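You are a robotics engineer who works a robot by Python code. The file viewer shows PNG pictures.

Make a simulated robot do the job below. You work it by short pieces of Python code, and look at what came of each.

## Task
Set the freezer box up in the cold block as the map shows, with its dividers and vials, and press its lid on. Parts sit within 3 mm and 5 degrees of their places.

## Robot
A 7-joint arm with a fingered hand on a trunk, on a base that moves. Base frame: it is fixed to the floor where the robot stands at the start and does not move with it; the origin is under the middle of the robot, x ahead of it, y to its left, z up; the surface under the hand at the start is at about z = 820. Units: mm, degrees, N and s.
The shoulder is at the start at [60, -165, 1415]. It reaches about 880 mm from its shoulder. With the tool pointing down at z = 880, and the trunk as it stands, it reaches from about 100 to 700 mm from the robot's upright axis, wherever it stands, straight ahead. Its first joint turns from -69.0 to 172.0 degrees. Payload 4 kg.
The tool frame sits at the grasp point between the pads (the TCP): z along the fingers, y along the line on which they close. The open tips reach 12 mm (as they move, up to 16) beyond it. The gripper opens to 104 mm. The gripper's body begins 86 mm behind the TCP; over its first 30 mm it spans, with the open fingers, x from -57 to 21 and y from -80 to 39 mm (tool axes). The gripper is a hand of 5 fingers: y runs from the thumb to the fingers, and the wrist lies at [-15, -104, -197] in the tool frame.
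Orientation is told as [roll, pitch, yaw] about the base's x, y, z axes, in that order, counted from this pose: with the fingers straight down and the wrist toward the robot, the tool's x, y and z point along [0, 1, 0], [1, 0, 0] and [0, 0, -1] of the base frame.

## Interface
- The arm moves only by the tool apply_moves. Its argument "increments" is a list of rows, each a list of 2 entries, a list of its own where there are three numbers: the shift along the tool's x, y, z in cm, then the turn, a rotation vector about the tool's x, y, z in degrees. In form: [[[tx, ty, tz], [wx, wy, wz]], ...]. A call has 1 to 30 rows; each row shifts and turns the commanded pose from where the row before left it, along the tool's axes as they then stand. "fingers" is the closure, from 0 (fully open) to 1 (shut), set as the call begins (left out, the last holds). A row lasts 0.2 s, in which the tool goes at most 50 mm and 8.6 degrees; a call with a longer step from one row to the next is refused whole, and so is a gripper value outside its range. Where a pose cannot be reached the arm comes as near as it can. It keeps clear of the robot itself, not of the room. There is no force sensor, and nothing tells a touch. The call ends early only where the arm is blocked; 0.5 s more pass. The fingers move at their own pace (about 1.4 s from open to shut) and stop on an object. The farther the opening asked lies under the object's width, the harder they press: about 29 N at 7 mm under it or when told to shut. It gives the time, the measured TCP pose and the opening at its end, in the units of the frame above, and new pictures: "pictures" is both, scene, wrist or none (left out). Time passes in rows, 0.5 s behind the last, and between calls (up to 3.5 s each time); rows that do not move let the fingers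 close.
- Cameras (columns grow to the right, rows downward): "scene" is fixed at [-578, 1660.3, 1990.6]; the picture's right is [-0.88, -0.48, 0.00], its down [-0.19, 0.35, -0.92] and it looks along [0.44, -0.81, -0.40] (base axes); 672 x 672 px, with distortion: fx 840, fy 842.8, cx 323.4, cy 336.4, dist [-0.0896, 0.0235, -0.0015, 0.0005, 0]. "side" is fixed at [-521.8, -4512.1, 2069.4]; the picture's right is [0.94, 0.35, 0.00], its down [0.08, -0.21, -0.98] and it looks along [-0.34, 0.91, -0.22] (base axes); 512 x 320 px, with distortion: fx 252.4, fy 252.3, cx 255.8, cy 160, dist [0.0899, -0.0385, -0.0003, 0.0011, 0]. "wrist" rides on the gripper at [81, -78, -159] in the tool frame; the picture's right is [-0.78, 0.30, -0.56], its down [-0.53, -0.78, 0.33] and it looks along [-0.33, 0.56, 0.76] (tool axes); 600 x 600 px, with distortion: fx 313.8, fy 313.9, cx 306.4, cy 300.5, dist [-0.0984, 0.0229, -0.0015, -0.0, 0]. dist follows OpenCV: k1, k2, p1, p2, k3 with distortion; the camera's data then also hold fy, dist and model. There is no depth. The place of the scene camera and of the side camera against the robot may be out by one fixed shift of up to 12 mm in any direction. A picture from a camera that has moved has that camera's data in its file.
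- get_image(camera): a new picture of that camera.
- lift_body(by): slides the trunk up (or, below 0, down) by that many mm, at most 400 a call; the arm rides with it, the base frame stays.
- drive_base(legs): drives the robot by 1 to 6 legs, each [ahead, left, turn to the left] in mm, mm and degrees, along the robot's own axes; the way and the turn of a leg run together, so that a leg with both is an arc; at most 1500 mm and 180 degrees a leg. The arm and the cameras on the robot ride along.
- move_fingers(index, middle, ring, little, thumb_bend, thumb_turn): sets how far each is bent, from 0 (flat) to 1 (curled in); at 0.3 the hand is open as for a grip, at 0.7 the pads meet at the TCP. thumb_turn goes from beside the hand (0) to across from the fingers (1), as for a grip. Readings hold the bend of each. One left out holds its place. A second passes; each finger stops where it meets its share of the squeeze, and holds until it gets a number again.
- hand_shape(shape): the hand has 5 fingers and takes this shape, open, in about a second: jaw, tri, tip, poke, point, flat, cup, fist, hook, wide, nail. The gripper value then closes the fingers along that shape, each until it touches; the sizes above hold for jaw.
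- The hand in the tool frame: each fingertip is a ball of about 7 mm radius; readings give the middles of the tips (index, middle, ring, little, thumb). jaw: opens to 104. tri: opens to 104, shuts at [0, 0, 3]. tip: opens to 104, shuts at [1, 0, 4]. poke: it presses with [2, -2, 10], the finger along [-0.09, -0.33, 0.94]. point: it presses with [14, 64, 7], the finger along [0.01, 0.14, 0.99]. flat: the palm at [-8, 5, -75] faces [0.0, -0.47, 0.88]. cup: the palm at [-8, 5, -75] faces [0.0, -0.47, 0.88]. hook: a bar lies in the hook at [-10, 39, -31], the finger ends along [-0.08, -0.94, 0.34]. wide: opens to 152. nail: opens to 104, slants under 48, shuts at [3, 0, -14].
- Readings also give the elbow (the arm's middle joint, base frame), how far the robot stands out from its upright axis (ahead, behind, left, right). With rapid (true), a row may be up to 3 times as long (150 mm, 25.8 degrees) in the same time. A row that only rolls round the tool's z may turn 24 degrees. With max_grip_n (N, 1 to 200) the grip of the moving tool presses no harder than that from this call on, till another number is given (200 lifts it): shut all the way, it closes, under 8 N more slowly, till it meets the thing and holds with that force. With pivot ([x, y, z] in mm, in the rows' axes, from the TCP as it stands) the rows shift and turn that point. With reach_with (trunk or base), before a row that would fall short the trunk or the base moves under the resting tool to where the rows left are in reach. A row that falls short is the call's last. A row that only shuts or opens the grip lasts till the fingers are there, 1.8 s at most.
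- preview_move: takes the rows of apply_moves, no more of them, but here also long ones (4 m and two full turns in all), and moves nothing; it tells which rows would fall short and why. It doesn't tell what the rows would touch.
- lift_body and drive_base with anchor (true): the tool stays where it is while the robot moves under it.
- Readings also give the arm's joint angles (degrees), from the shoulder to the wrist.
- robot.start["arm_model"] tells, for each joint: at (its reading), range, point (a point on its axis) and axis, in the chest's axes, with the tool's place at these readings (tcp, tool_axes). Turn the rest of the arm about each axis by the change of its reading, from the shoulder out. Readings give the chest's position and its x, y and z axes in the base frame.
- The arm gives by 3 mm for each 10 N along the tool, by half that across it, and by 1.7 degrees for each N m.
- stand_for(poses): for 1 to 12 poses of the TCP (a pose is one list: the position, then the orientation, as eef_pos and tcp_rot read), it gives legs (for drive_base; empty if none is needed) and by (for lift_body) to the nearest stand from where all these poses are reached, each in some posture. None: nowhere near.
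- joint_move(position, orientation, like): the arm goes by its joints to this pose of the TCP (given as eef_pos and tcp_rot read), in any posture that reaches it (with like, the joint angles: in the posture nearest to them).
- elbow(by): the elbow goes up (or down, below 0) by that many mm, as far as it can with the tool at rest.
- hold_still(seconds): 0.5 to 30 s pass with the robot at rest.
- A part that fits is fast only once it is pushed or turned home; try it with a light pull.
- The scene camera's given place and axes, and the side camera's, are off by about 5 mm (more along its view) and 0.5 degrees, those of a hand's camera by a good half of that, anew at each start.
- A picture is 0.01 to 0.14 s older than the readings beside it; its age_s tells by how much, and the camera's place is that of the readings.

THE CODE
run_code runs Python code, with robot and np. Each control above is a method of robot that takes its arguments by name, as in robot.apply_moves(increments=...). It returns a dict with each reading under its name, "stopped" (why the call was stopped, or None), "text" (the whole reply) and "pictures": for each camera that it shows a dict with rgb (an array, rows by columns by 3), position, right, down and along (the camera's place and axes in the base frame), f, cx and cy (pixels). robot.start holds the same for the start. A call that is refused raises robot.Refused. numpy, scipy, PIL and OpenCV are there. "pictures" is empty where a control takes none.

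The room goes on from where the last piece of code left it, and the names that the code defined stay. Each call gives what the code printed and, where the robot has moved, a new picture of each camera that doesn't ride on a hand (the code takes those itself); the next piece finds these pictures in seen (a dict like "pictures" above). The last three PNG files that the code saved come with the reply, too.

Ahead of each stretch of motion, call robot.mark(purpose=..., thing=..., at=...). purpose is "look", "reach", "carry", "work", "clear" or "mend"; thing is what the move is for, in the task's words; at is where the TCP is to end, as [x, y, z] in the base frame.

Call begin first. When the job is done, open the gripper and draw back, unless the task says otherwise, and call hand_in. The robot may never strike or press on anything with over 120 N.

Request:
begin()

```text
The code runs in /workdir/runs/start0.
time_s: 0.0
eef_pos: [286.4, -483.7, 1091.3]
tcp_rot: [0.1, 0.1, 0.0]
grip_width: 103.6
shape: jaw
bend: [0.3, 0.3, 0.3, 0.3, 0.3, 0.97]
fingertips: [[6.4, 58.3, 2.6], [-11.2, 59.9, 4.3], [-28.1, 59.5, -0.1], [-43.5, 57.5, -19.2], [0.0, -58.9, 2.1]]
joint angles: [-28.4, 29.3, 57.5, 118.4, 61.7, -83.8, -24.7]
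elbow: [-66.6, -347.7, 1153.9]
trunk travel left (down, up): [-910.0, 0.0]
robot x, y, heading: [-0.9, -1.7, -0.3]
stands out: [363.0, 240.0, 240.0, 548.0]
chest position: [0.1, -5.9, 1415.4]
chest axes: [[1.0, 0.0, -0.0001], [0.0, 1.0, 0.0036], [0.0001, -0.0036, 1.0]]
at 0 s; pictures: scene, side
```

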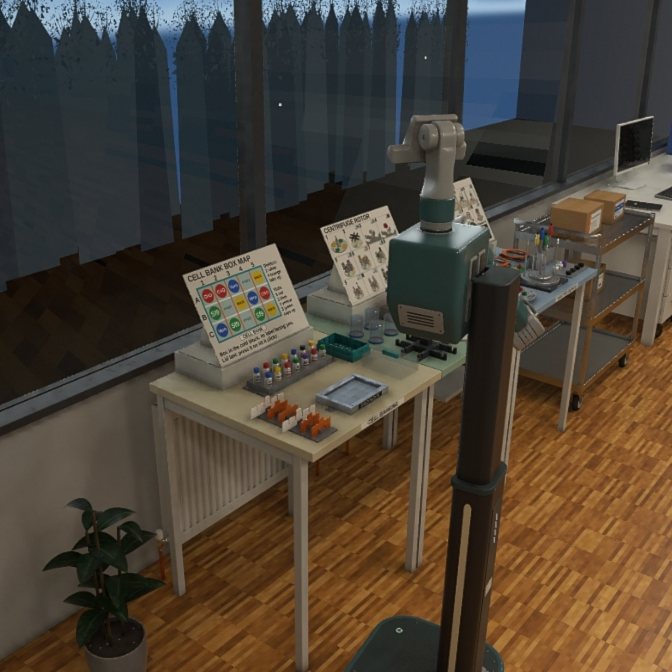

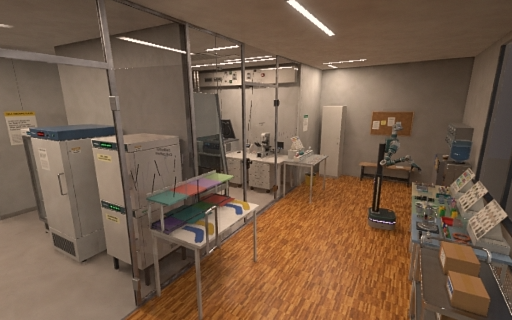

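```python
import cv2, json
from PIL import Image
s=robot.start
for k,v in s.items():
    if k!='pictures': print(k, v)
for k,p in s['pictures'].items():
    print(k,{a:b for a,b in p.items() if a!='rgb'})
r=robot.get_image(camera='wrist')
print(r.keys())
p=r['pictures']['wrist']
print({a:b for a,b in p.items() if a!='rgb'})
Image.fromarray(p['rgb']).save('w0.png')
im=s['pictures']['scene']['rgb']
Image.fromarray(im[230:470,140:460]).resize((1280,960),Image.LANCZOS).save('s0.png')
```

```text
stopped None
text time_s: 0.0
eef_pos: [286.4, -483.7, 1091.3]
tcp_rot: [0.1, 0.1, 0.0]
grip_width: 103.6
shape: jaw
bend: [0.3, 0.3, 0.3, 0.3, 0.3, 0.97]
fingertips: [[6.4, 58.3, 2.6], [-11.2, 59.9, 4.3], [-28.1, 59.5, -0.1], [-43.5, 57.5, -19.2], [0.0, -58.9, 2.1]]
joint angles: [-28.4, 29.3, 57.5, 118.4, 61.7, -83.8, -24.7]
elbow: [-66.6, -347.7, 1153.9]
trunk travel left (down, up): [-910.0, 0.0]
robot x, y, heading: [-0.9, -1.7, -0.3]
stands out: [363.0, 240.0, 240.0, 548.0]
chest position: [0.1, -5.9, 1415.4]
chest axes: [[1.0, 0.0, -0.0001], [0.0, 1.0, 0.0036], [0.0001, -0.0036, 1.0]]
time_s 0.0
eef_pos [286.4, -483.7, 1091.3]
tcp_rot [0.1, 0.1, 0.0]
grip_width 103.6
shape jaw
bend [0.3, 0.3, 0.3, 0.3, 0.3, 0.97]
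fingertips [[6.4, 58.3, 2.6], [-11.2, 59.9, 4.3], [-28.1, 59.5, -0.1], [-43.5, 57.5, -19.2], [0.0, -58.9, 2.1]]
joint angles [-28.4, 29.3, 57.5, 118.4, 61.7, -83.8, -24.7]
elbow [-66.6, -347.7, 1153.9]
trunk travel left (down, up) [-910.0, 0.0]
robot x, y, heading [-0.9, -1.7, -0.3]
stands out [363.0, 240.0, 240.0, 548.0]
chest position [0.1, -5.9, 1415.4]
chest axes [[1.0, 0.0, -0.0001], [0.0, 1.0, 0.0036], [0.0001, -0.0036, 1.0]]
arm_model {'at': [-28.43, 29.3, 57.53, 118.37, 61.73, -83.83, -24.73], 'range': [[-66.0, 170.0], [-23.0, 147.0], [-147.0, 147.0], [2.0, 144.0], [-164.0, 164.0], [-115.0, 115.0], [-172.0, 172.0]], 'point': [[59.9, -89.9, 0.2], [59.9, -159.9, 0.5], [17.6, -210.1, -77.5], [-67.9, -341.9, -257.4], [11.6, -399.9, -222.7], [182.6, -489.8, -122.5], [215.7, -490.0, -166.4]], 'axis': [[0.0, -1.0, 0.0036], [-0.8794, 0.0017, 0.4761], [-0.4152, -0.4922, -0.7651], [-0.6168, -0.4659, 0.6344], [0.7857, -0.4131, 0.4605], [-0.334, -0.9098, -0.2463], [0.6021, -0.005, -0.7984]], 'slides': [False, False, False, False, False, False, False], 'tcp': [287.1, -476.0, -319.8], 'tool_axes': [[0.0, 1.0, -0.0062], [1.0, 0.0, 0.0004], [0.0004, -0.0062, -1.0]]}
scene {'position': array([-578. , 1660.3, 1990.6]), 'right': array([-0.8784, -0.4779,  0.    ]), 'down': array([-0.1913,  0.3516, -0.9164]), 'along': array([ 0.438 , -0.805 , -0.4003]), 'f': 840.0, 'cx': 323.4, 'cy': 336.4, 'fy': 842.8, 'dist': array([-0.0896,  0.0235, -0.0015,  0.0005,  0.    ]), 'model': 'radial', 'age_s': 0.057}
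wrist {'position': array([ 210.7, -404.5, 1251.5]), 'right': array([ 0.2967, -0.7762,  0.5564]), 'down': array([-0.7765, -0.5351, -0.3325]), 'along': array([ 0.5559, -0.3334, -0.7615]), 'f': 313.8, 'cx': 306.4, 'cy': 300.5, 'fy': 313.9, 'dist': array([-0.0984,  0.0229, -0.0015, -0.    ,  0.    ]), 'model': 'radial', 'age_s': 0.04}
side {'position': array([ -521.8, -4512.1,  2069.4]), 'right': array([0.9356, 0.3529, 0.    ]), 'down': array([ 0.0776, -0.2057, -0.9755]), 'along': array([-0.3443,  0.9127, -0.2199]), 'f': 252.4, 'cx': 255.8, 'cy': 160.0, 'fy': 252.3, 'dist': array([ 0.0899, -0.0385, -0.0003,  0.0011,  0.    ]), 'model': 'radial', 'age_s': 0.099}
dict_keys(['stopped', 'text', 'taken', 'pictures'])
{'position': array([ 210.7, -404.5, 1251.5]), 'right': array([ 0.2967, -0.7762,  0.5564]), 'down': array([-0.7765, -0.5351, -0.3325]), 'along': array([ 0.5559, -0.3334, -0.7615]), 'f': 313.8, 'cx': 306.4, 'cy': 300.5, 'fy': 313.9, 'dist': array([-0.0984,  0.0229, -0.0015, -0.    ,  0.    ]), 'model': 'radial', 'age_s': 0.04}
at 0 s; pictures: w0.png, s0.png
```

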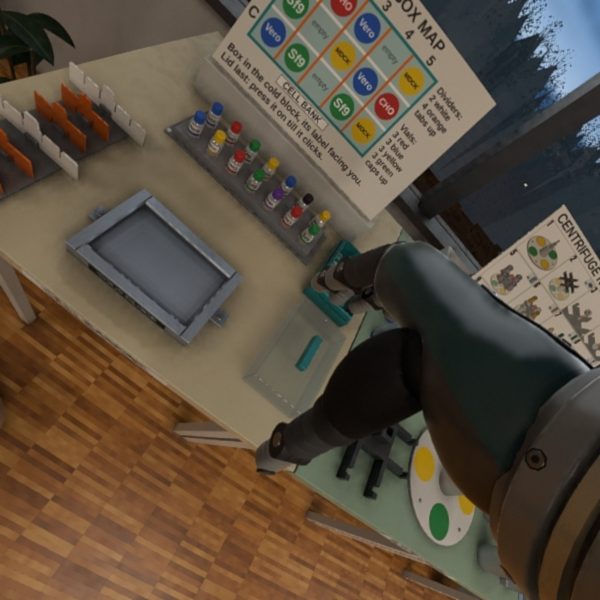

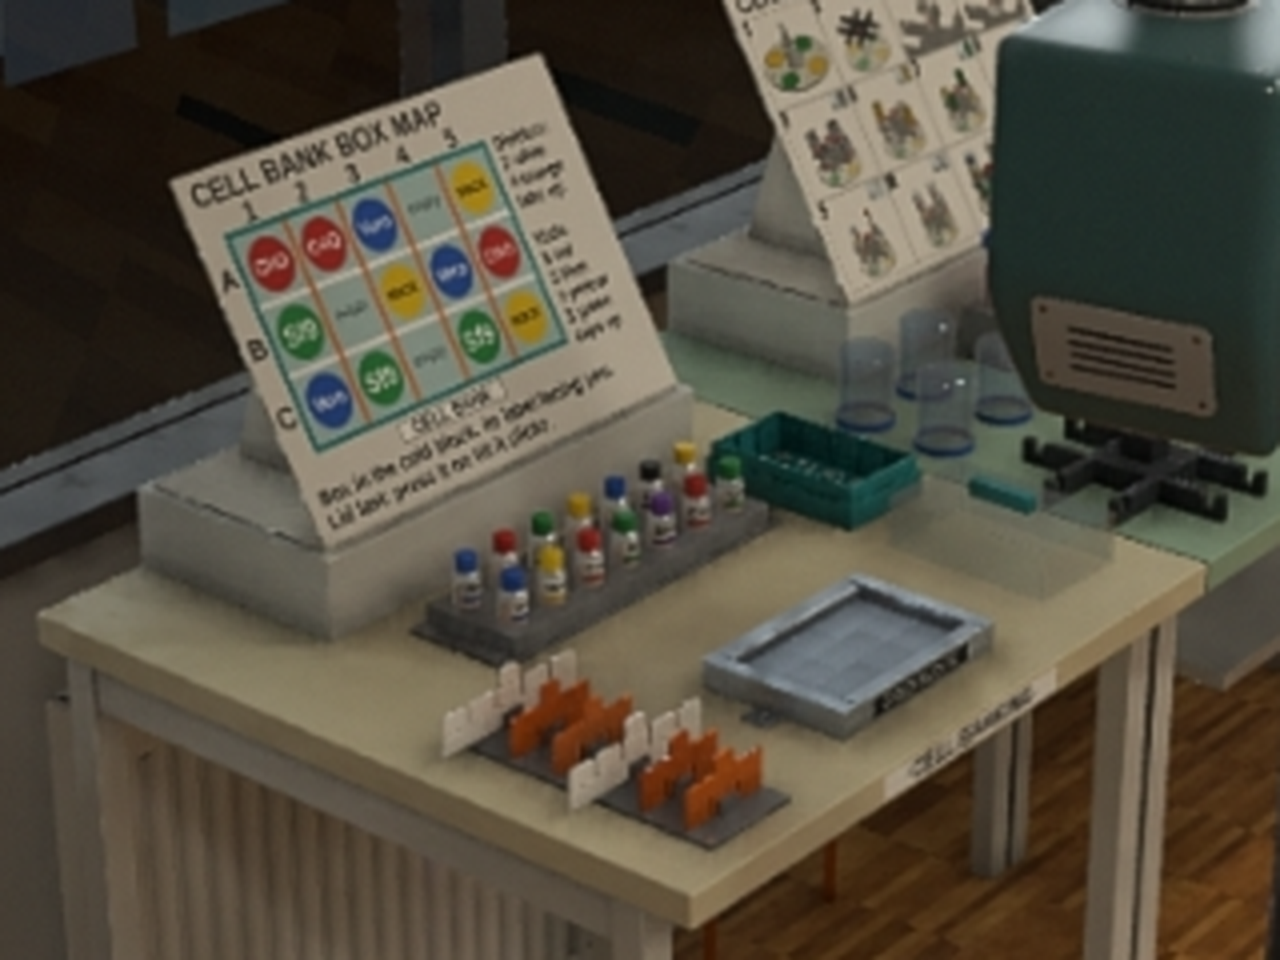

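```python
from scipy.spatial.transform import Rotation as Rot
def camK(p): return np.array([[p['f'],0,p['cx']],[0,p['fy'],p['cy']],[0,0,1.]])
def camR(p):
    M=np.array([p['right'],p['down'],p['along']],float)
    U,_,Vt=np.linalg.svd(M); return U@Vt
def proj(p,P):
    P=np.atleast_2d(np.array(P,float)); c=(P-p['position'])@camR(p).T
    x=c[:,0]/c[:,2]; y=c[:,1]/c[:,2]; k1,k2,p1,p2,k3=p['dist']; r2=x*x+y*y
    d=1+k1*r2+k2*r2*r2+k3*r2**3
    xd=x*d+2*p1*x*y+p2*(r2+2*x*x); yd=y*d+p1*(r2+2*y*y)+2*p2*x*y
    return np.stack([p['f']*xd+p['cx'],p['fy']*yd+p['cy']],1)
def ray(p,uv):
    uv=np.array(uv,float).reshape(-1,1,2)
    n=cv2.undistortPointsIter(uv,camK(p),np.array(p['dist'],float),None,None,(3,50,1e-9)).reshape(-1,2)
    d=np.c_[n,np.ones(len(n))]@camR(p); return d/np.linalg.norm(d,axis=1,keepdims=True)
def onz(p,uv,z):
    d=ray(p,uv); t=(z-p['position'][2])/d[:,2]; return p['position']+d*t[:,None]
def tri(obs):
    A=np.zeros((3,3));b=np.zeros(3)
    for p,uv in obs:
        d=ray(p,uv)[0];M=np.eye(3)-np.outer(d,d);A+=M;b+=M@p['position']
    X=np.linalg.solve(A,b); return X,[np.round(proj(p,X)[0]-uv,1) for p,uv in obs]
def ortho(p,x0,x1,y0,y1,z,sc=2,grid=50):
    # picture up = +x, left=+y
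    xs=x1-(np.arange(int((x1-x0)*sc))+.5)/sc; ys=y1-(np.arange(int((y1-y0)*sc))+.5)/sc
    Y,X=np.meshgrid(ys,xs); uv=proj(p,np.c_[X.ravel(),Y.ravel(),np.full(X.size,z)]).astype(np.float32).reshape(X.shape+(2,))
    im=cv2.remap(p['rgb'],uv[...,0],uv[...,1],cv2.INTER_CUBIC)
    if grid:
        for x in np.arange(np.ceil(x0/grid)*grid,x1,grid):
            v=int((x1-x)*sc); cv2.line(im,(0,v),(12,v),(255,255,0),1); cv2.putText(im,str(int(x)),(14,v+4),0,.4,(255,255,0),1)
            for y in np.arange(np.ceil(y0/grid)*grid,y1,grid):
                u=int((y1-y)*sc); cv2.drawMarker(im,(u,v),(255,0,255),0,5,1)
        for y in np.arange(np.ceil(y0/grid)*grid,y1,grid):
            u=int((y1-y)*sc); cv2.line(im,(u,0),(u,12),(255,255,0),1); cv2.putText(im,str(int(y)),(u-14,24),0,.4,(255,255,0),1)
    return im
def crop(p,u0,u1,v0,v1,sc=4,step=20,gain=1.0):
    im=p['rgb'][v0:v1,u0:u1]
    im=cv2.resize(im,None,fx=sc,fy=sc,interpolation=cv2.INTER_CUBIC)
    if gain!=1: im=np.clip(255*(im/255.)**(1/gain),0,255).astype(np.uint8)
    if step:
        for u in range(int(np.ceil(u0/step)*step),u1,step):
            x=int((u-u0+.5)*sc); cv2.line(im,(x,0),(x,8),(255,255,0),1); cv2.putText(im,str(u),(x-12,20),0,.4,(255,255,0),1)
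        for v in range(int(np.ceil(v0/step)*step),v1,step):
            y=int((v-v0+.5)*sc); cv2.line(im,(0,y),(8,y),(255,255,0),1); cv2.putText(im,str(v),(10,y+4),0,.4,(255,255,0),1)
    return im
def save(im,n): Image.fromarray(im).save(n)
W0=p; S0=s['pictures']['scene']
save(ortho(W0,250,850,-550,250,820,1.6),'o_w.png')
save(ortho(S0,250,850,-550,250,820,1.6),'o_s.png')
save(crop(W0,150,510,0,300,3,20,1.3),'c.png')
```

```text
at 0 s; pictures: o_w.png, o_s.png, c.png
```

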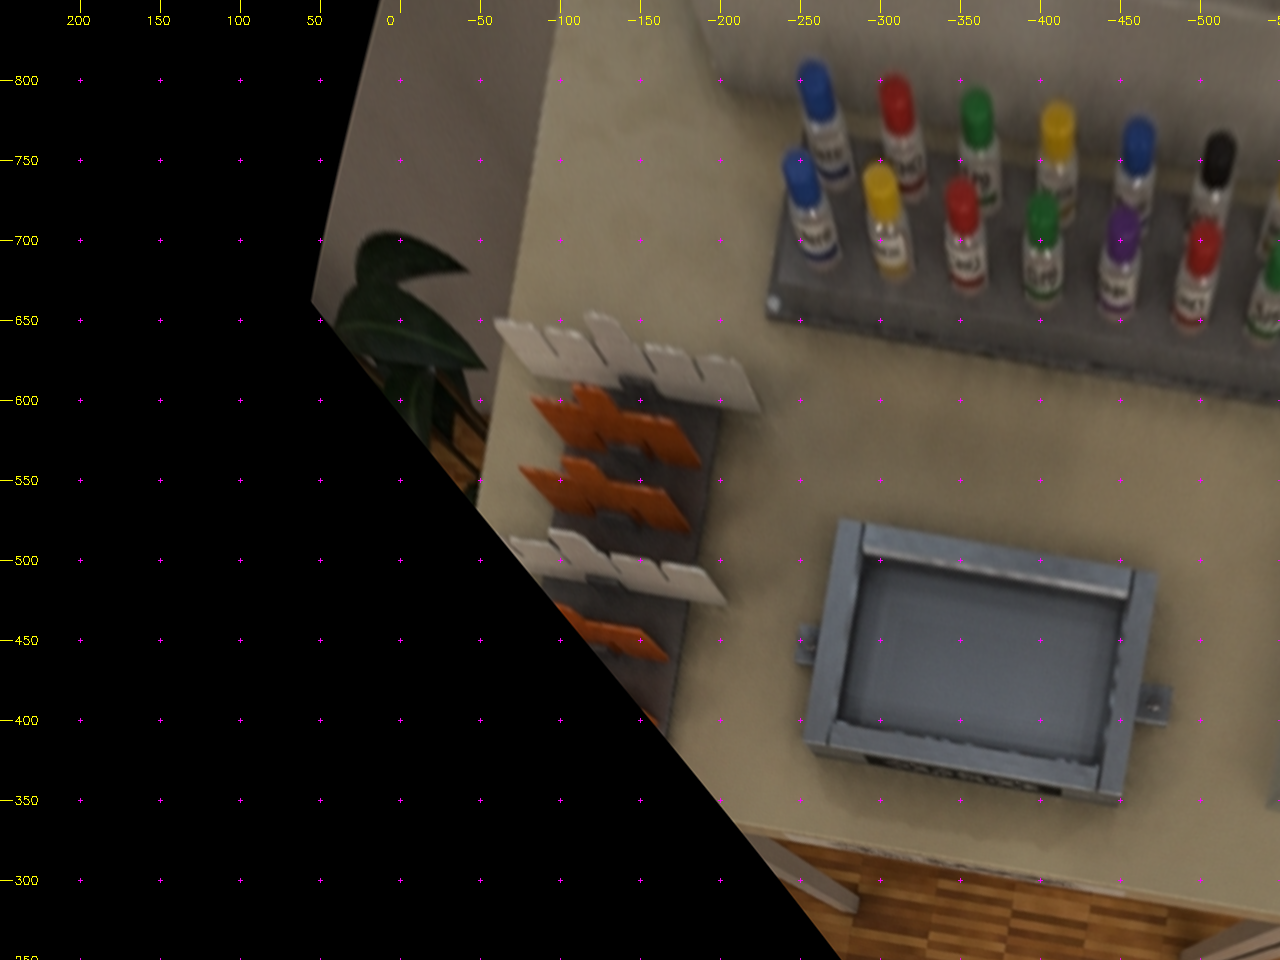

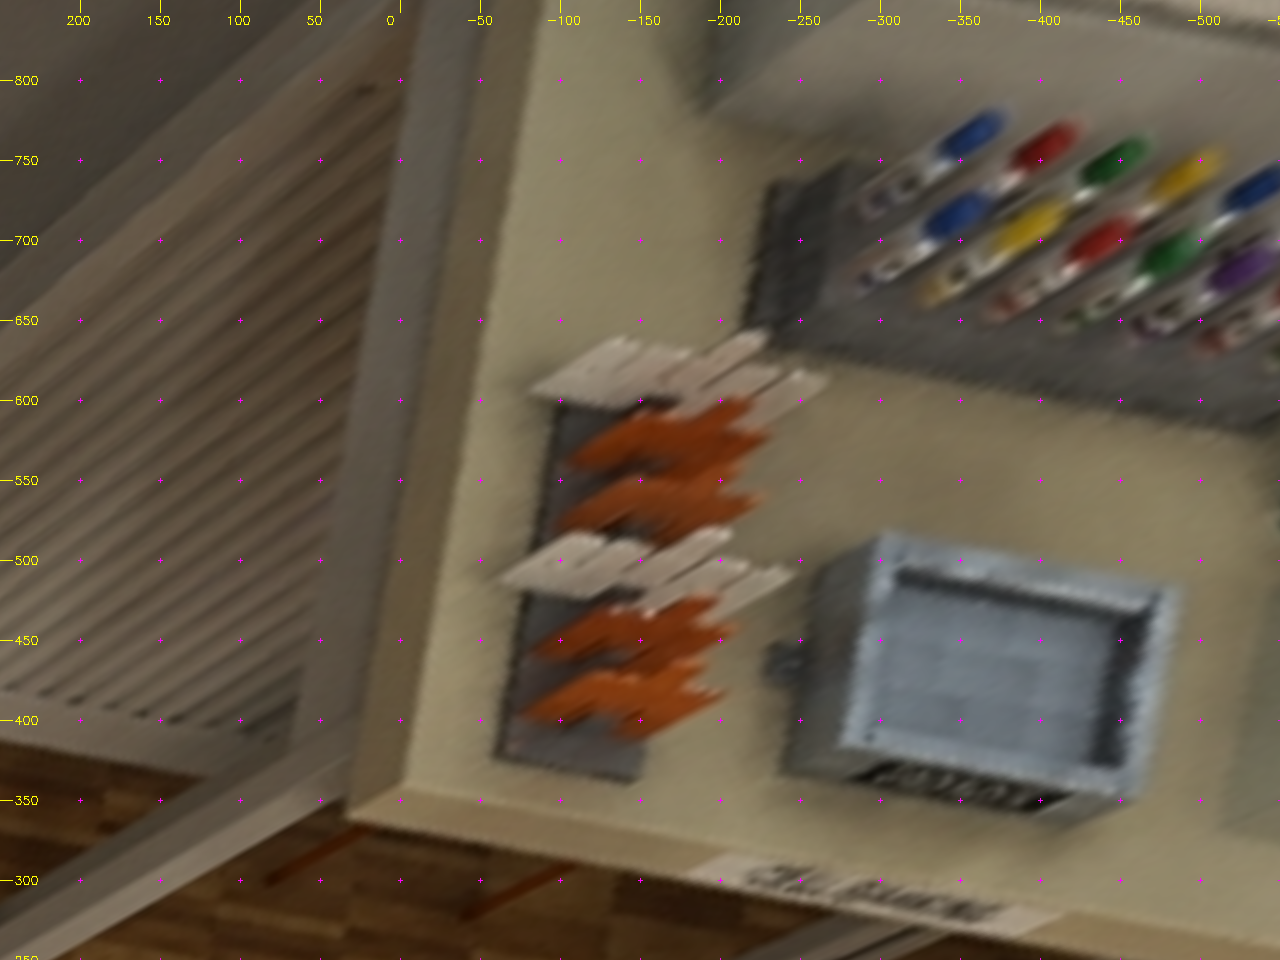

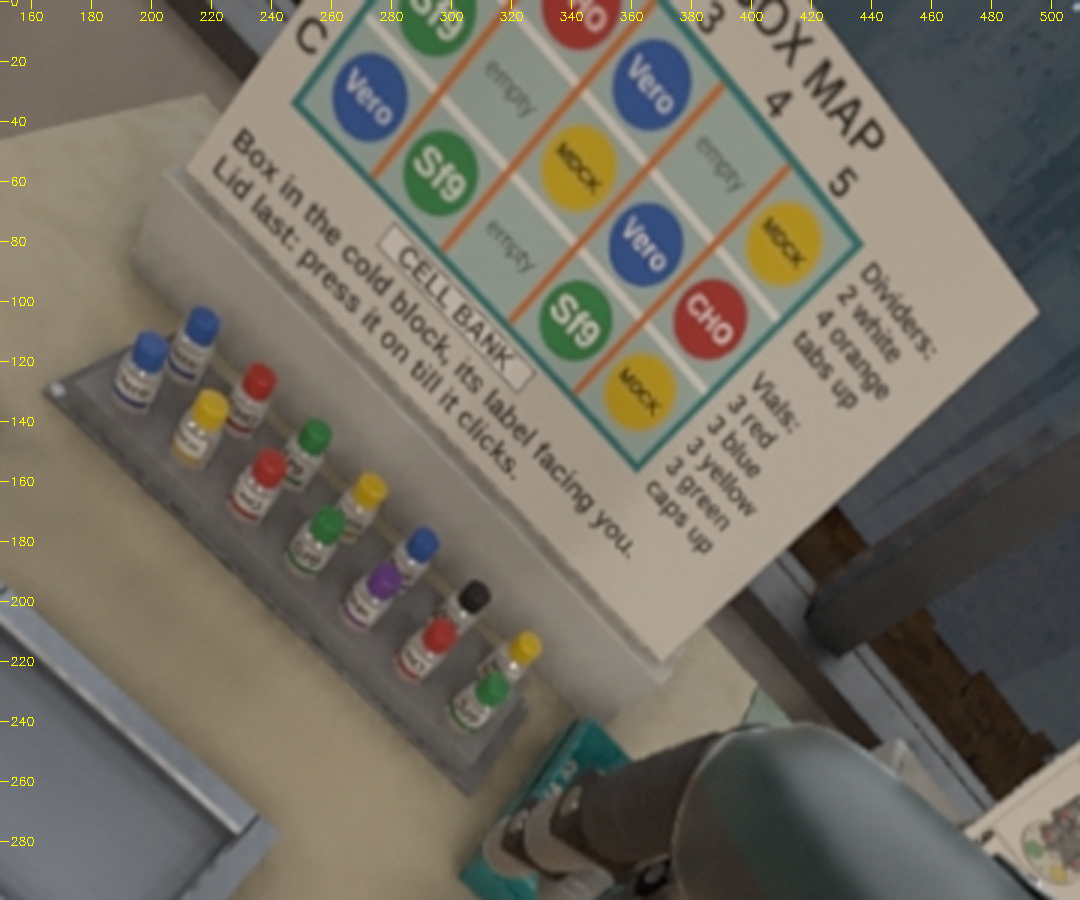

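```python
save(ortho(W0,230,830,-950,-200,820,1.6),'o_w.png')
save(crop(S0,300,440,310,400,9,10,1.3),'o_s.png')
save(crop(W0,220,400,220,440,5,20,1.3),'c.png')
```

```text
at 0 s; pictures: o_w.png, o_s.png, c.png
```

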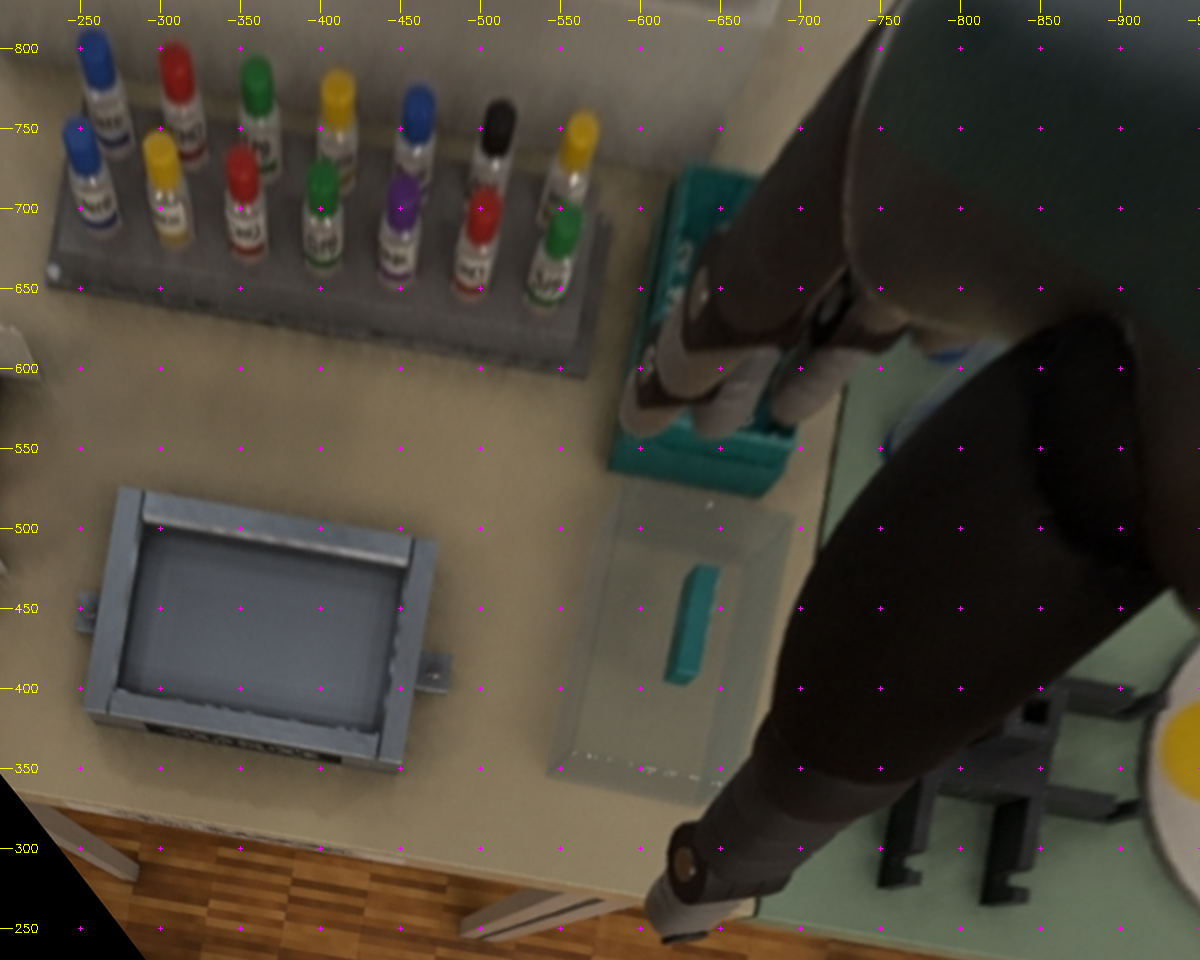

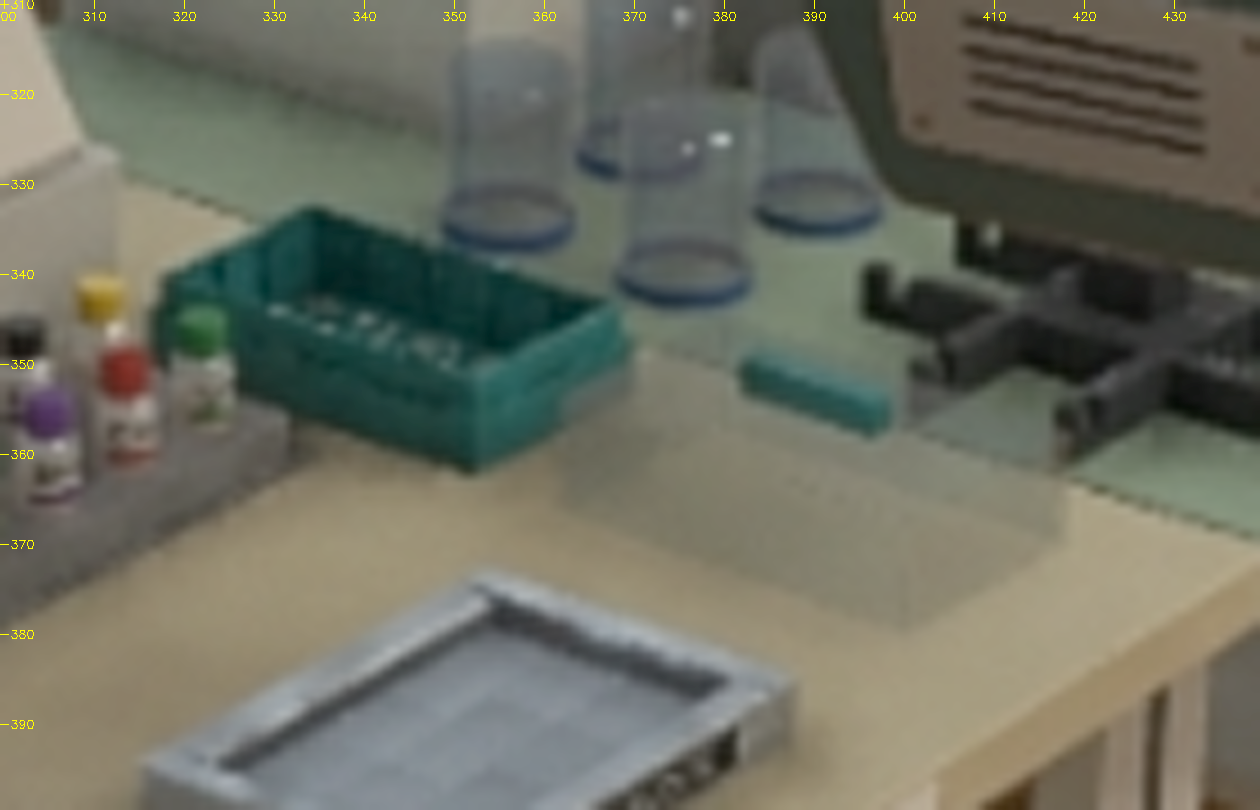

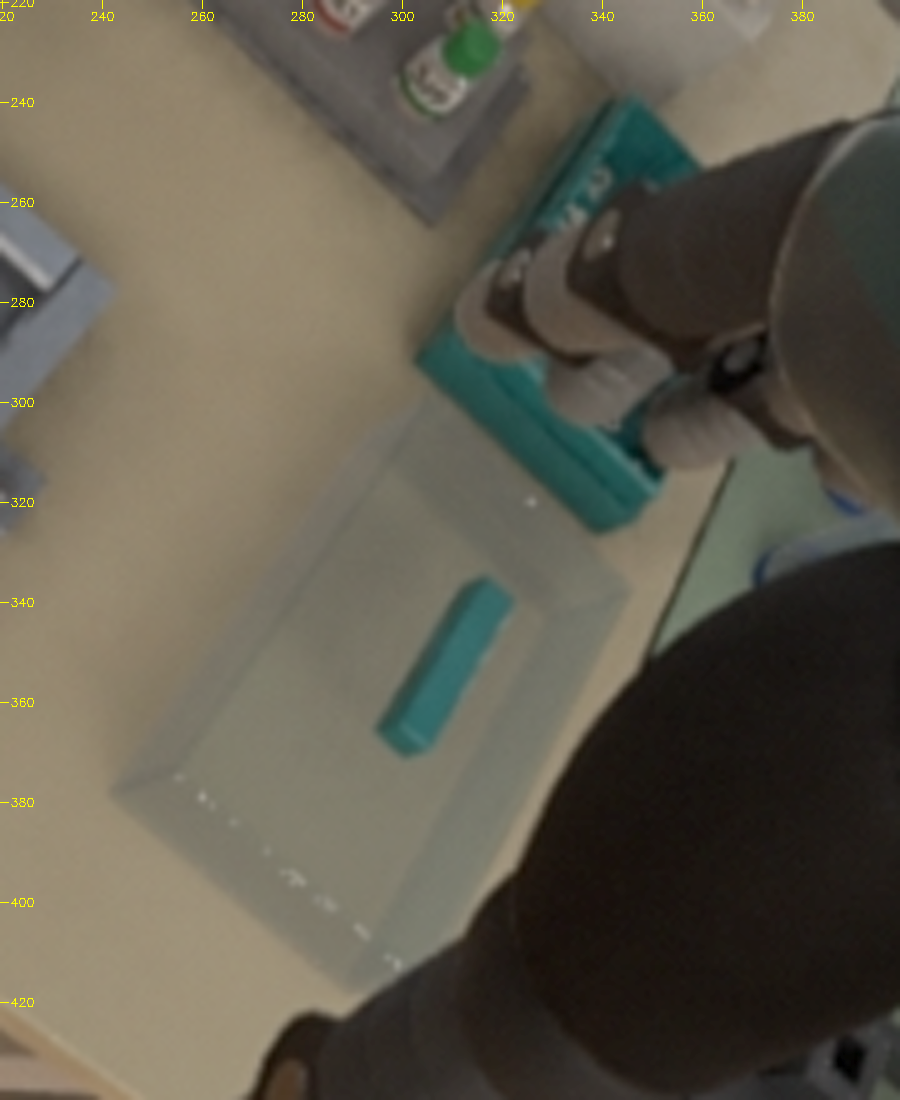

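```python
# rough triangulation scene + wrist
print('cap blue front',tri([(W0,(199.5,115.5)),(S0,(268,373.5))]))
print('cap green front right',tri([(W0,(314.5,227.5)),(S0,(322,345))]))
print('box bottom front-left',tri([(W0,(302.5,290.5)),(S0,(352,361.7))]))
print('lid bottom front-left',tri([(W0,(241.5,378)),(S0,(400,379))]))
print('lid handle',tri([(W0,(302,368)),(S0,(397,354))]))
print('block top corner',tri([(W0,(242,277)),(S0,(353,373))]))
poses=[[615,-635,850,0,0,81],[615,-635,950,0,0,81],[437,-362,850,0,0,-9],[400,-110,860,0,0,-9],[600,-150,860,0,0,-9],[437,-362,860,0,0,81],[437,-310,930,0,0,81],[720,-275,880,0,0,-9],[720,-275,950,0,0,-9],[680,-545,950,0,0,-9],[430,-610,880,0,0,81]]
r=robot.stand_for(poses=poses); print(r['text'])
```

```text
cap blue front (array([ 666.89244629, -269.76318199,  872.90435178]), [array([-2. ,  2.8]), array([-1. , -1.6])])
cap green front right (array([ 623.72047627, -532.23072574,  872.9377675 ]), [array([-1.9,  2.4]), array([-1. , -1.4])])
box bottom front-left (array([ 539.74868757, -582.38590776,  810.08581297]), [array([-1.5,  2.7]), array([-1.3, -1.1])])
lid bottom front-left (array([ 348.59012455, -546.78488838,  804.09413328]), [array([-0.2,  1.2]), array([-0.5, -0.1])])
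lid handle (array([ 389.20097736, -610.46991094,  856.36541079]), [array([-0.3,  1.1]), array([-0.5, -0.2])])
block top corner (array([ 479.40788377, -470.6808169 ,  829.84324337]), [array([-1.3,  2.5]), array([-1.1, -0.8])])
legs: [[225.0, -300.0, 0.0]]
by: -100.0
at 0 s; pictures: scene, side
```

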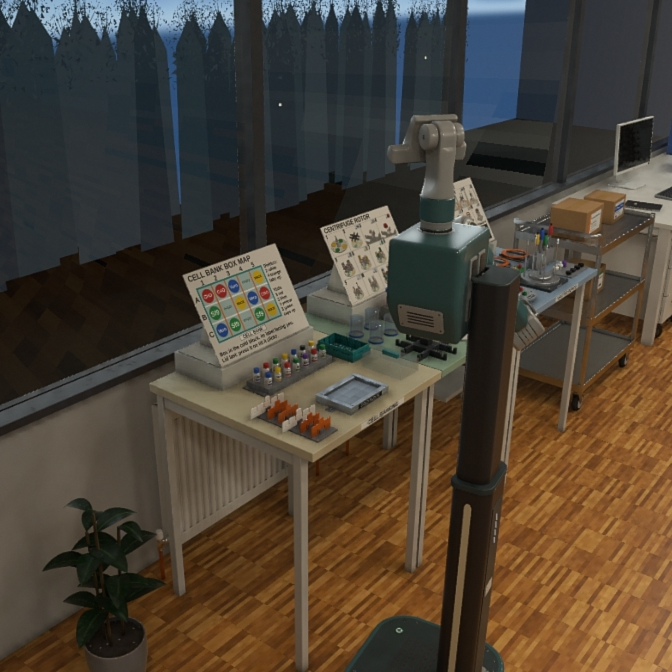

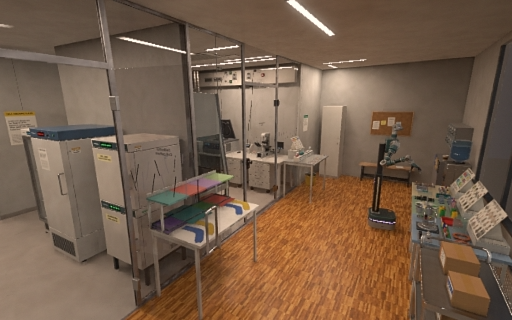

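```python
from scipy.optimize import least_squares
AM=s['arm_model']; Q0=np.array(AM['at']); QR=np.array(AM['range']); PT=np.array(AM['point']); AX=np.array(AM['axis']); AX/=np.linalg.norm(AX,axis=1,keepdims=True)
R0=np.array([[0,1,0],[1,0,0],[0,0,-1.]]).T
def Rof(rpy): return Rot.from_euler('xyz',rpy,degrees=True).as_matrix()@R0
def rpyof(R): return Rot.from_matrix(R@R0.T).as_euler('xyz',degrees=True)
def fk(q,full=False):
    R=np.eye(3);t=np.zeros(3);pts=[];axs=[]
    for i in range(7):
        pts.append(R@PT[i]+t);axs.append(R@AX[i])
        Ri=Rot.from_rotvec(AX[i]*np.radians(q[i]-Q0[i])).as_matrix()
        t=t+R@(PT[i]-Ri@PT[i]);R=R@Ri
    P=R@np.array(AM['tcp'])+t; RR=R@np.array(AM['tool_axes']).T
    return (P,RR,np.array(pts),np.array(axs)) if full else (P,RR)
def ik(P,R,chest,head=0,q0=None,marg=6,n=120):
    Rz=Rot.from_euler('z',head,degrees=True).as_matrix()
    P=Rz.T@(np.array(P)-chest);R=Rz.T@R
    q=np.array(Q0 if q0 is None else q0,float)
    mid=QR.mean(1);half=(QR[:,1]-QR[:,0])/2
    for it in range(n):
        p_,r_,pts,axs=fk(q,True)
        e=np.r_[(P-p_)/300,Rot.from_matrix(R@r_.T).as_rotvec()]
        J=np.r_[np.cross(axs,p_-pts).T/300,axs.T]
        Jp=J.T@np.linalg.inv(J@J.T+1e-3*np.eye(6))
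        g=-((q-mid)/half)**5*0.15
        dq=Jp@e+(np.eye(7)-Jp@J)@g*(it<n-15)
        dq*=min(1,0.25/np.abs(dq).max())
        q=np.clip(q+np.degrees(dq),QR[:,0]+marg,QR[:,1]-marg)
    return q,np.linalg.norm(e[:3])*300,np.degrees(np.linalg.norm(e[3:])),Rz@pts[3]+chest
for ch,hd in [([0,-6,1315],0),([0,-6,1265],0),([60,-200,1315],-9),([100,-220,1315],-9),([60,-260,1290],-9)]:
    print(ch,hd)
    for ps in poses+[[437,-362,860,0,0,-99],[437,-362,880,0,0,36]]:
        q,e1,e2,el=ik(ps[:3],Rof(ps[3:]),np.array(ch,float),hd)
        print('  ',ps,np.round(q),round(e1,1),round(e2,1),np.round(el))
```

```text
[0, -6, 1315] 0
   [615, -635, 850, 0, 0, 81] [  97.   36.  -26.    8.   54.  -76. -151.] 438.7 62.5 [ 337. -357. 1369.]
   [615, -635, 950, 0, 0, 81] [ 104.   34.  -33.    8.   54.  -84. -147.] 392.5 59.8 [ 334. -349. 1401.]
   [437, -362, 850, 0, 0, -9] [-12.  26.  14. 106.  26. -62.   4.] 0.0 0.0 [  15. -323. 1017.]
   [400, -110, 860, 0, 0, -9] [-10.  18. -24. 122. -11. -76.  39.] 0.0 0.0 [  21. -263.  991.]
   [600, -150, 860, 0, 0, -9] [ 22.  18. -25.  87.   6. -68.  34.] 0.0 0.0 [ 198. -266. 1021.]
   [437, -362, 860, 0, 0, 81] [ 14.  57. -22.  75.  97. -76. -91.] 0.0 0.0 [ 125. -446. 1133.]
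   [437, -310, 930, 0, 0, 81] [ 15.  63. -23.  92.  99. -73. -76.] 0.0 0.0 [ 121. -465. 1164.]
   [720, -275, 880, 0, 0, -9] [ 43.  19. -18.  51.  19. -54.  13.] 0.0 0.0 [ 294. -272. 1092.]
   [720, -275, 950, 0, 0, -9] [ 46.  24. -22.  61.  23. -64.  17.] 0.0 0.0 [ 297. -297. 1109.]
   [680, -545, 950, 0, 0, -9] [ 64.  36.  -6.  14.  40. -49. -33.] 0.0 0.0 [ 317. -363. 1212.]
   [430, -610, 880, 0, 0, 81] [  71.   48.  -26.    8.   67.  -93. -148.] 164.2 27.9 [ 288. -412. 1256.]
   [437, -362, 860, 0, 0, -99] [ 12.  -6.  21.  97. -46. -95.  70.] 0.0 0.0 [ 148. -140.  988.]
   [437, -362, 880, 0, 0, 36] [-10.  48.   7.  97.  72. -61. -42.] 0.0 0.0 [  41. -420. 1089.]
[0, -6, 1265] 0
   [615, -635, 850, 0, 0, 81] [ 100.   35.  -30.    8.   54.  -80. -149.] 413.6 60.9 [ 336. -353. 1334.]
   [615, -635, 950, 0, 0, 81] [ 108.   34.  -37.    8.   55.  -87. -145.] 376.0 59.3 [ 331. -343. 1369.]
   [437, -362, 850, 0, 0, -9] [-13.  34.  14. 113.  30. -67.  12.] 0.0 0.0 [  16. -359.  989.]
   [400, -110, 860, 0, 0, -9] [ -8.  16. -22. 129.  -9. -85.  35.] 0.0 0.0 [  34. -252.  937.]
   [600, -150, 860, 0, 0, -9] [ 25.  21. -27.  93.   9. -76.  36.] 0.0 0.0 [ 212. -282.  984.]
   [437, -362, 860, 0, 0, 81] [ 15.  62. -21.  82. 101. -77. -86.] 0.0 0.0 [ 119. -464. 1111.]
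   [437, -310, 930, 0, 0, 81] [ 19.  67. -24.  96. 103. -75. -72.] 0.0 0.0 [ 121. -477. 1141.]
   [720, -275, 880, 0, 0, -9] [ 44.  22. -21.  58.  21. -62.  15.] 0.0 0.0 [ 295. -289. 1052.]
   [720, -275, 950, 0, 0, -9] [ 50.  28. -27.  65.  27. -70.  20.] 0.0 0.0 [ 304. -316. 1081.]
   [680, -545, 950, 0, 0, -9] [ 60.  39. -11.  29.  43. -58. -24.] 0.0 0.0 [ 299. -379. 1151.]
   [430, -610, 880, 0, 0, 81] [  72.   50.  -33.    8.   72.  -99. -144.] 115.0 21.2 [ 281. -419. 1211.]
   [437, -362, 860, 0, 0, -99] [ 16.  -9.  24. 103. -51. -98.  61.] 0.0 0.0 [ 170. -121.  946.]
   [437, -362, 880, 0, 0, 36] [-11.  54.   9. 102.  76. -62. -36.] 0.0 0.0 [  41. -444. 1070.]
[60, -200, 1315] -9
   [615, -635, 850, 0, 0, 81] [  71.   21.  -26.    8.   68.  -83. -131.] 141.2 22.3 [ 381. -531. 1231.]
   [615, -635, 950, 0, 0, 81] [  70.   28.  -38.    8.   80.  -94. -116.] 0.8 0.1 [ 360. -561. 1227.]
   [437, -362, 850, 0, 0, -9] [-11.  21. -23. 121.  -4. -71.  32.] 0.0 0.0 [  36. -474.  997.]
   [400, -110, 860, 0, 0, -9] [ -4.  -2. -57. 109. -35. -86.  52.] 0.0 0.0 [  83. -336.  977.]
   [600, -150, 860, 0, 0, -9] [ 34.   2. -62.  82.  -2. -79.  63.] 0.0 0.0 [ 290. -395. 1038.]
   [437, -362, 860, 0, 0, 81] [ 19.  45. -42. 104.  77. -66. -59.] 0.0 0.0 [ 151. -613. 1086.]
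   [437, -310, 930, 0, 0, 81] [ 30.  46. -50. 114.  76. -67. -42.] 0.0 0.0 [ 190. -621. 1110.]
   [720, -275, 880, 0, 0, -9] [ 45.   7. -53.  64.  12. -64.  47.] 0.0 0.0 [ 337. -433. 1086.]
   [720, -275, 950, 0, 0, -9] [ 50.  10. -54.  73.  18. -73.  48.] 0.0 0.0 [ 352. -453. 1110.]
   [680, -545, 950, 0, 0, -9] [ 37.  30. -24.  78.  30. -68.  15.] 0.0 0.0 [ 260. -559. 1088.]
   [430, -610, 880, 0, 0, 81] [ 18.  60. -29.  78. 101. -79. -95.] 0.0 0.0 [ 121. -665. 1153.]
   [437, -362, 860, 0, 0, -99] [  -1.  -17.  -14.  103.  -55. -108.   89.] 0.0 0.0 [ 125. -269.  991.]
   [437, -362, 880, 0, 0, 36] [ -2.  37. -23. 120.  40. -63. -10.] 0.0 0.0 [  72. -568. 1041.]
[100, -220, 1315] -9
   [615, -635, 850, 0, 0, 81] [  52.   32.  -37.   25.   86.  -87. -113.] 0.0 0.0 [ 346. -596. 1150.]
   [615, -635, 950, 0, 0, 81] [ 56.  46. -50.  48. 101. -88. -97.] 0.0 0.0 [ 308. -650. 1187.]
   [437, -362, 850, 0, 0, -9] [-17.  21. -26. 126. -10. -70.  35.] 0.0 0.0 [  42. -490. 1004.]
   [400, -110, 860, 0, 0, -9] [-11.  -4. -61. 110. -42. -85.  53.] 0.0 0.0 [  87. -341.  981.]
   [600, -150, 860, 0, 0, -9] [ 28.   1. -62.  88.  -7. -83.  63.] 0.0 0.0 [ 302. -402. 1020.]
   [437, -362, 860, 0, 0, 81] [ 12.  47. -40. 111.  72. -64. -54.] 0.0 0.0 [ 163. -634. 1083.]
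   [437, -310, 930, 0, 0, 81] [ 25.  47. -50. 122.  70. -66. -36.] 0.0 0.0 [ 210. -642. 1102.]
   [720, -275, 880, 0, 0, -9] [ 40.   9. -53.  75.   8. -70.  50.] 0.0 0.0 [ 353. -458. 1064.]
   [720, -275, 950, 0, 0, -9] [ 46.  11. -54.  83.  14. -79.  51.] 0.0 0.0 [ 374. -478. 1091.]
   [680, -545, 950, 0, 0, -9] [ 30.  33. -24.  90.  29. -71.  21.] 0.0 0.0 [ 265. -592. 1077.]
   [430, -610, 880, 0, 0, 81] [  5.  63. -20.  88. 101. -75. -92.] 0.0 0.0 [ 120. -690. 1159.]
   [437, -362, 860, 0, 0, -99] [  -8.  -17.  -19.  108.  -58. -109.   90.] 1.1 0.2 [ 125. -280.  992.]
   [437, -362, 880, 0, 0, 36] [ -9.  37. -22. 127.  35. -63.  -8.] 0.0 0.0 [  77. -579. 1040.]
[60, -260, 1290] -9
   [615, -635, 850, 0, 0, 81] [  57.   28.  -39.   25.   85.  -86. -108.] 0.0 0.0 [ 331. -617. 1136.]
   [615, -635, 950, 0, 0, 81] [ 61.  40. -53.  46. 100. -88. -92.] 0.0 0.0 [ 302. -670. 1172.]
   [437, -362, 850, 0, 0, -9] [ -7.  16. -32. 124. -12. -79.  36.] 0.0 0.0 [  59. -505.  961.]
   [400, -110, 860, 0, 0, -9] [ -1. -10. -63. 103. -38. -91.  55.] 0.0 0.0 [ 109. -351.  959.]
   [600, -150, 860, 0, 0, -9] [ 42.  -4. -71.  77.   4. -82.  71.] 0.0 0.0 [ 329. -423. 1044.]
   [437, -362, 860, 0, 0, 81] [ 24.  42. -49. 109.  71. -66. -47.] 0.0 0.0 [ 179. -660. 1056.]
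   [437, -310, 930, 0, 0, 81] [ 38.  40. -58. 117.  71. -67. -30.] 0.0 0.0 [ 233. -660. 1085.]
   [720, -275, 880, 0, 0, -9] [ 51.   3. -61.  63.  15. -68.  55.] 0.0 0.0 [ 362. -470. 1084.]
   [720, -275, 950, 0, 0, -9] [ 58.   6. -63.  71.  22. -76.  56.] 0.0 0.0 [ 380. -490. 1116.]
   [680, -545, 950, 0, 0, -9] [ 40.  30. -32.  85.  28. -73.  25.] 0.0 0.0 [ 272. -618. 1071.]
   [430, -610, 880, 0, 0, 81] [ 17.  61. -29.  91. 100. -75. -83.] 0.0 0.0 [ 113. -729. 1133.]
   [437, -362, 860, 0, 0, -99] [  -0.  -17.  -21.  102.  -61. -109.   91.] 39.3 6.8 [ 128. -326.  967.]
   [437, -362, 880, 0, 0, 36] [  5.  35. -34. 125.  32. -68.   2.] 0.0 0.0 [ 107. -618. 1009.]
at 0 s; pictures: none, as the robot has not moved
```

```python
print(onz(S0,[(303,668),(411,571),(420,566),(180,594)],0).round())
print(onz(S0,[(399,631),(347,668),(385,619),(440,625),(500,652)],200).round())
P2=[[615,-635,850,0,0,81],[615,-635,930,0,0,81],[400,-110,860,0,0,-9],[600,-150,860,0,0,-9],[437,-310,860,0,0,81],[437,-410,860,0,0,81],[720,-275,880,0,0,-9],[720,-275,950,0,0,36],[680,-545,950,0,0,36],[430,-610,880,0,0,81],[410,-310,880,0,0,36],[410,-310,950,0,0,-54]]
for ch,hd in [([120,-260,1315],0),([100,-280,1315],0),([140,-290,1315],0),([120,-280,1290],0),([120,-280,1315],-9)]:
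    print(ch,hd)
    for ps in P2:
        q,e1,e2,el=ik(ps[:3],Rof(ps[3:]),np.array(ch,float),hd)
        print('  ',ps,np.round(q),round(e1,1),round(e2,1),np.round(el))
```

```text
[[ 417.  -34.    0.]
 [ 305. -629.    0.]
 [ 287. -671.    0.]
 [ 966. -125.    0.]]
[[ 139. -128.  200.]
 [ 208.   76.  200.]
 [ 197. -155.  200.]
 [  40. -209.  200.]
 [-155. -186.  200.]]
[120, -260, 1315] 0
   [615, -635, 850, 0, 0, 81] [ 31.  49. -30.  56.  95. -80. -98.] 0.0 0.0 [ 311. -673. 1129.]
   [615, -635, 930, 0, 0, 81] [ 34.  58. -34.  67. 102. -82. -89.] 0.0 0.0 [ 298. -704. 1170.]
   [400, -110, 860, 0, 0, -9] [-13.  -7. -59. 108. -47. -88.  59.] 0.0 0.0 [ 117. -365.  985.]
   [600, -150, 860, 0, 0, -9] [ 22.   1. -55.  92. -14. -87.  63.] 0.0 0.0 [ 318. -411. 1004.]
   [437, -310, 860, 0, 0, 81] [  3.  43. -38. 120.  57. -62. -39.] 0.0 0.0 [ 209. -642. 1059.]
   [437, -410, 860, 0, 0, 81] [ -7.  54. -23. 118.  73. -59. -55.] 0.0 0.0 [ 171. -690. 1108.]
   [720, -275, 880, 0, 0, -9] [ 32.  11. -43.  84.   1. -76.  51.] 0.0 0.0 [ 368. -475. 1037.]
   [720, -275, 950, 0, 0, 36] [ 41.  24. -46.  89.  41. -66.   6.] 0.0 0.0 [ 399. -547. 1088.]
   [680, -545, 950, 0, 0, 36] [ 24.  49. -21.  89.  69. -64. -26.] 0.0 0.0 [ 290. -674. 1117.]
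   [430, -610, 880, 0, 0, 81] [-27.  57.  13. 100.  96. -75. -88.] 0.0 0.0 [ 116. -709. 1148.]
   [410, -310, 880, 0, 0, 36] [-20.  32. -28. 136.  12. -64.   6.] 0.0 0.0 [  94. -591. 1034.]
   [410, -310, 950, 0, 0, -54] [ -24.  -14.  -37.  134.  -64. -102.   58.] 0.0 0.0 [  63. -328. 1009.]
[100, -280, 1315] 0
   [615, -635, 850, 0, 0, 81] [ 34.  47. -32.  54.  94. -80. -97.] 0.0 0.0 [ 308. -681. 1126.]
   [615, -635, 930, 0, 0, 81] [ 38.  55. -37.  66. 100. -81. -87.] 0.0 0.0 [ 296. -714. 1166.]
   [400, -110, 860, 0, 0, -9] [ -7.  -9. -60. 103. -44. -90.  61.] 0.0 0.0 [ 127. -372.  983.]
   [600, -150, 860, 0, 0, -9] [ 29.  -0. -60.  85. -10. -86.  68.] 0.0 0.0 [ 332. -422. 1022.]
   [437, -310, 860, 0, 0, 81] [  8.  39. -41. 117.  56. -64. -37.] 0.0 0.0 [ 213. -647. 1050.]
   [437, -410, 860, 0, 0, 81] [ -1.  51. -28. 116.  71. -61. -52.] 0.0 0.0 [ 174. -698. 1094.]
   [720, -275, 880, 0, 0, -9] [ 37.  10. -47.  78.   3. -75.  54.] 0.0 0.0 [ 373. -483. 1053.]
   [720, -275, 950, 0, 0, 36] [ 45.  21. -48.  83.  41. -65.   6.] 0.0 0.0 [ 397. -546. 1096.]
   [680, -545, 950, 0, 0, 36] [ 29.  46. -24.  87.  66. -64. -24.] 0.0 0.0 [ 292. -680. 1113.]
   [430, -610, 880, 0, 0, 81] [-21.  60.   5. 101.  97. -71. -84.] 0.0 0.0 [ 118. -737. 1154.]
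   [410, -310, 880, 0, 0, 36] [-14.  29. -32. 133.  11. -67.   8.] 0.0 0.0 [ 102. -596. 1019.]
   [410, -310, 950, 0, 0, -54] [ -19.  -16.  -38.  129.  -64. -104.   59.] 0.0 0.0 [  68. -336. 1005.]
[140, -290, 1315] 0
   [615, -635, 850, 0, 0, 81] [ 24.  52. -28.  67.  95. -77. -92.] 0.0 0.0 [ 303. -711. 1123.]
   [615, -635, 930, 0, 0, 81] [ 27.  60. -30.  78. 101. -78. -83.] 0.0 0.0 [ 295. -741. 1166.]
   [400, -110, 860, 0, 0, -9] [-13. -10. -63. 104. -50. -89.  62.] 0.0 0.0 [ 132. -376.  990.]
   [600, -150, 860, 0, 0, -9] [ 22.  -2. -58.  90. -17. -89.  66.] 0.0 0.0 [ 335. -422. 1004.]
   [437, -310, 860, 0, 0, 81] [  2.  39. -41. 123.  50. -63. -34.] 0.0 0.0 [ 225. -657. 1046.]
   [437, -410, 860, 0, 0, 81] [ -8.  52. -26. 122.  67. -59. -49.] 0.0 0.0 [ 186. -712. 1099.]
   [720, -275, 880, 0, 0, -9] [ 31.  10. -46.  86.  -1. -79.  55.] 0.0 0.0 [ 386. -493. 1033.]
   [720, -275, 950, 0, 0, 36] [ 41.  23. -49.  92.  38. -68.  12.] 0.0 0.0 [ 420. -568. 1084.]
   [680, -545, 950, 0, 0, 36] [ 21.  50. -21.  97.  65. -63. -19.] 0.0 0.0 [ 298. -705. 1112.]
   [430, -610, 880, 0, 0, 81] [-31.  53.  15. 107.  92. -75. -84.] 0.0 0.0 [ 114. -727. 1137.]
   [410, -310, 880, 0, 0, 36] [-20.  30. -36. 137.   4. -66.  11.] 0.0 0.0 [ 114. -611. 1028.]
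   [410, -310, 950, 0, 0, -54] [ -27.  -15.  -43.  132.  -69. -102.   62.] 0.0 0.0 [  65. -348. 1020.]
[120, -280, 1290] 0
   [615, -635, 850, 0, 0, 81] [ 30.  52. -31.  64.  97. -79. -92.] 0.0 0.0 [ 302. -703. 1112.]
   [615, -635, 930, 0, 0, 81] [ 35.  60. -35.  74. 103. -81. -84.] 0.0 0.0 [ 294. -731. 1155.]
   [400, -110, 860, 0, 0, -9] [-12. -11. -61. 108. -49. -91.  57.] 0.0 0.0 [ 121. -361.  964.]
   [600, -150, 860, 0, 0, -9] [ 25.  -1. -57.  92. -13. -91.  64.] 0.0 0.0 [ 335. -418.  988.]
   [437, -310, 860, 0, 0, 81] [  8.  43. -42. 124.  55. -64. -32.] 0.0 0.0 [ 231. -661. 1037.]
   [437, -410, 860, 0, 0, 81] [ -4.  55. -27. 122.  71. -60. -48.] 0.0 0.0 [ 185. -714. 1088.]
   [720, -275, 880, 0, 0, -9] [ 35.  11. -46.  85.   3. -80.  53.] 0.0 0.0 [ 384. -490. 1023.]
   [720, -275, 950, 0, 0, 36] [ 46.  24. -50.  90.  43. -68.  11.] 0.0 0.0 [ 417. -565. 1081.]
   [680, -545, 950, 0, 0, 36] [ 28.  51. -24.  93.  68. -64. -20.] 0.0 0.0 [ 297. -701. 1105.]
   [430, -610, 880, 0, 0, 81] [-29.  58.  15. 106.  95. -76. -82.] 0.0 0.0 [ 112. -731. 1127.]
   [410, -310, 880, 0, 0, 36] [-15.  31. -33. 138.  10. -71.  11.] 7.5 1.0 [ 117. -607. 1000.]
   [410, -310, 950, 0, 0, -54] [ -21.  -17.  -41.  134.  -69. -106.   56.] 0.1 0.0 [  76. -329.  986.]
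[120, -280, 1315] -9
   [615, -635, 850, 0, 0, 81] [ 41.  40. -41.  54.  93. -80. -96.] 0.0 0.0 [ 307. -683. 1124.]
   [615, -635, 930, 0, 0, 81] [ 47.  48. -47.  66.  99. -81. -87.] 0.0 0.0 [ 296. -717. 1163.]
   [400, -110, 860, 0, 0, -9] [-11. -10. -67. 102. -47. -87.  59.] 0.0 0.0 [ 113. -363.  988.]
   [600, -150, 860, 0, 0, -9] [ 30.  -5. -69.  83.  -8. -85.  70.] 0.0 0.0 [ 337. -426. 1029.]
   [437, -310, 860, 0, 0, 81] [ 15.  35. -51. 116.  55. -65. -38.] 0.0 0.0 [ 209. -642. 1042.]
   [437, -410, 860, 0, 0, 81] [  9.  47. -40. 115.  69. -63. -52.] 0.0 0.0 [ 170. -693. 1080.]
   [720, -275, 880, 0, 0, -9] [ 42.   5. -60.  75.   7. -74.  58.] 0.0 0.0 [ 383. -495. 1068.]
   [720, -275, 950, 0, 0, 36] [ 49.  14. -58.  81.  43. -63.   7.] 0.0 0.0 [ 401. -553. 1106.]
   [680, -545, 950, 0, 0, 36] [ 36.  39. -34.  86.  64. -65. -24.] 0.0 0.0 [ 292. -680. 1108.]
   [430, -610, 880, 0, 0, 81] [ -2.  63. -18. 101.  97. -69. -83.] 0.0 0.0 [ 120. -747. 1157.]
   [410, -310, 880, 0, 0, 36] [-10.  27. -40. 132.  11. -69.   4.] 0.0 0.0 [  92. -583. 1009.]
   [410, -310, 950, 0, 0, -54] [ -22.  -16.  -46.  128.  -66. -102.   58.] 0.0 0.0 [  62. -327. 1011.]
at 0 s; pictures: none, as the robot has not moved
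```

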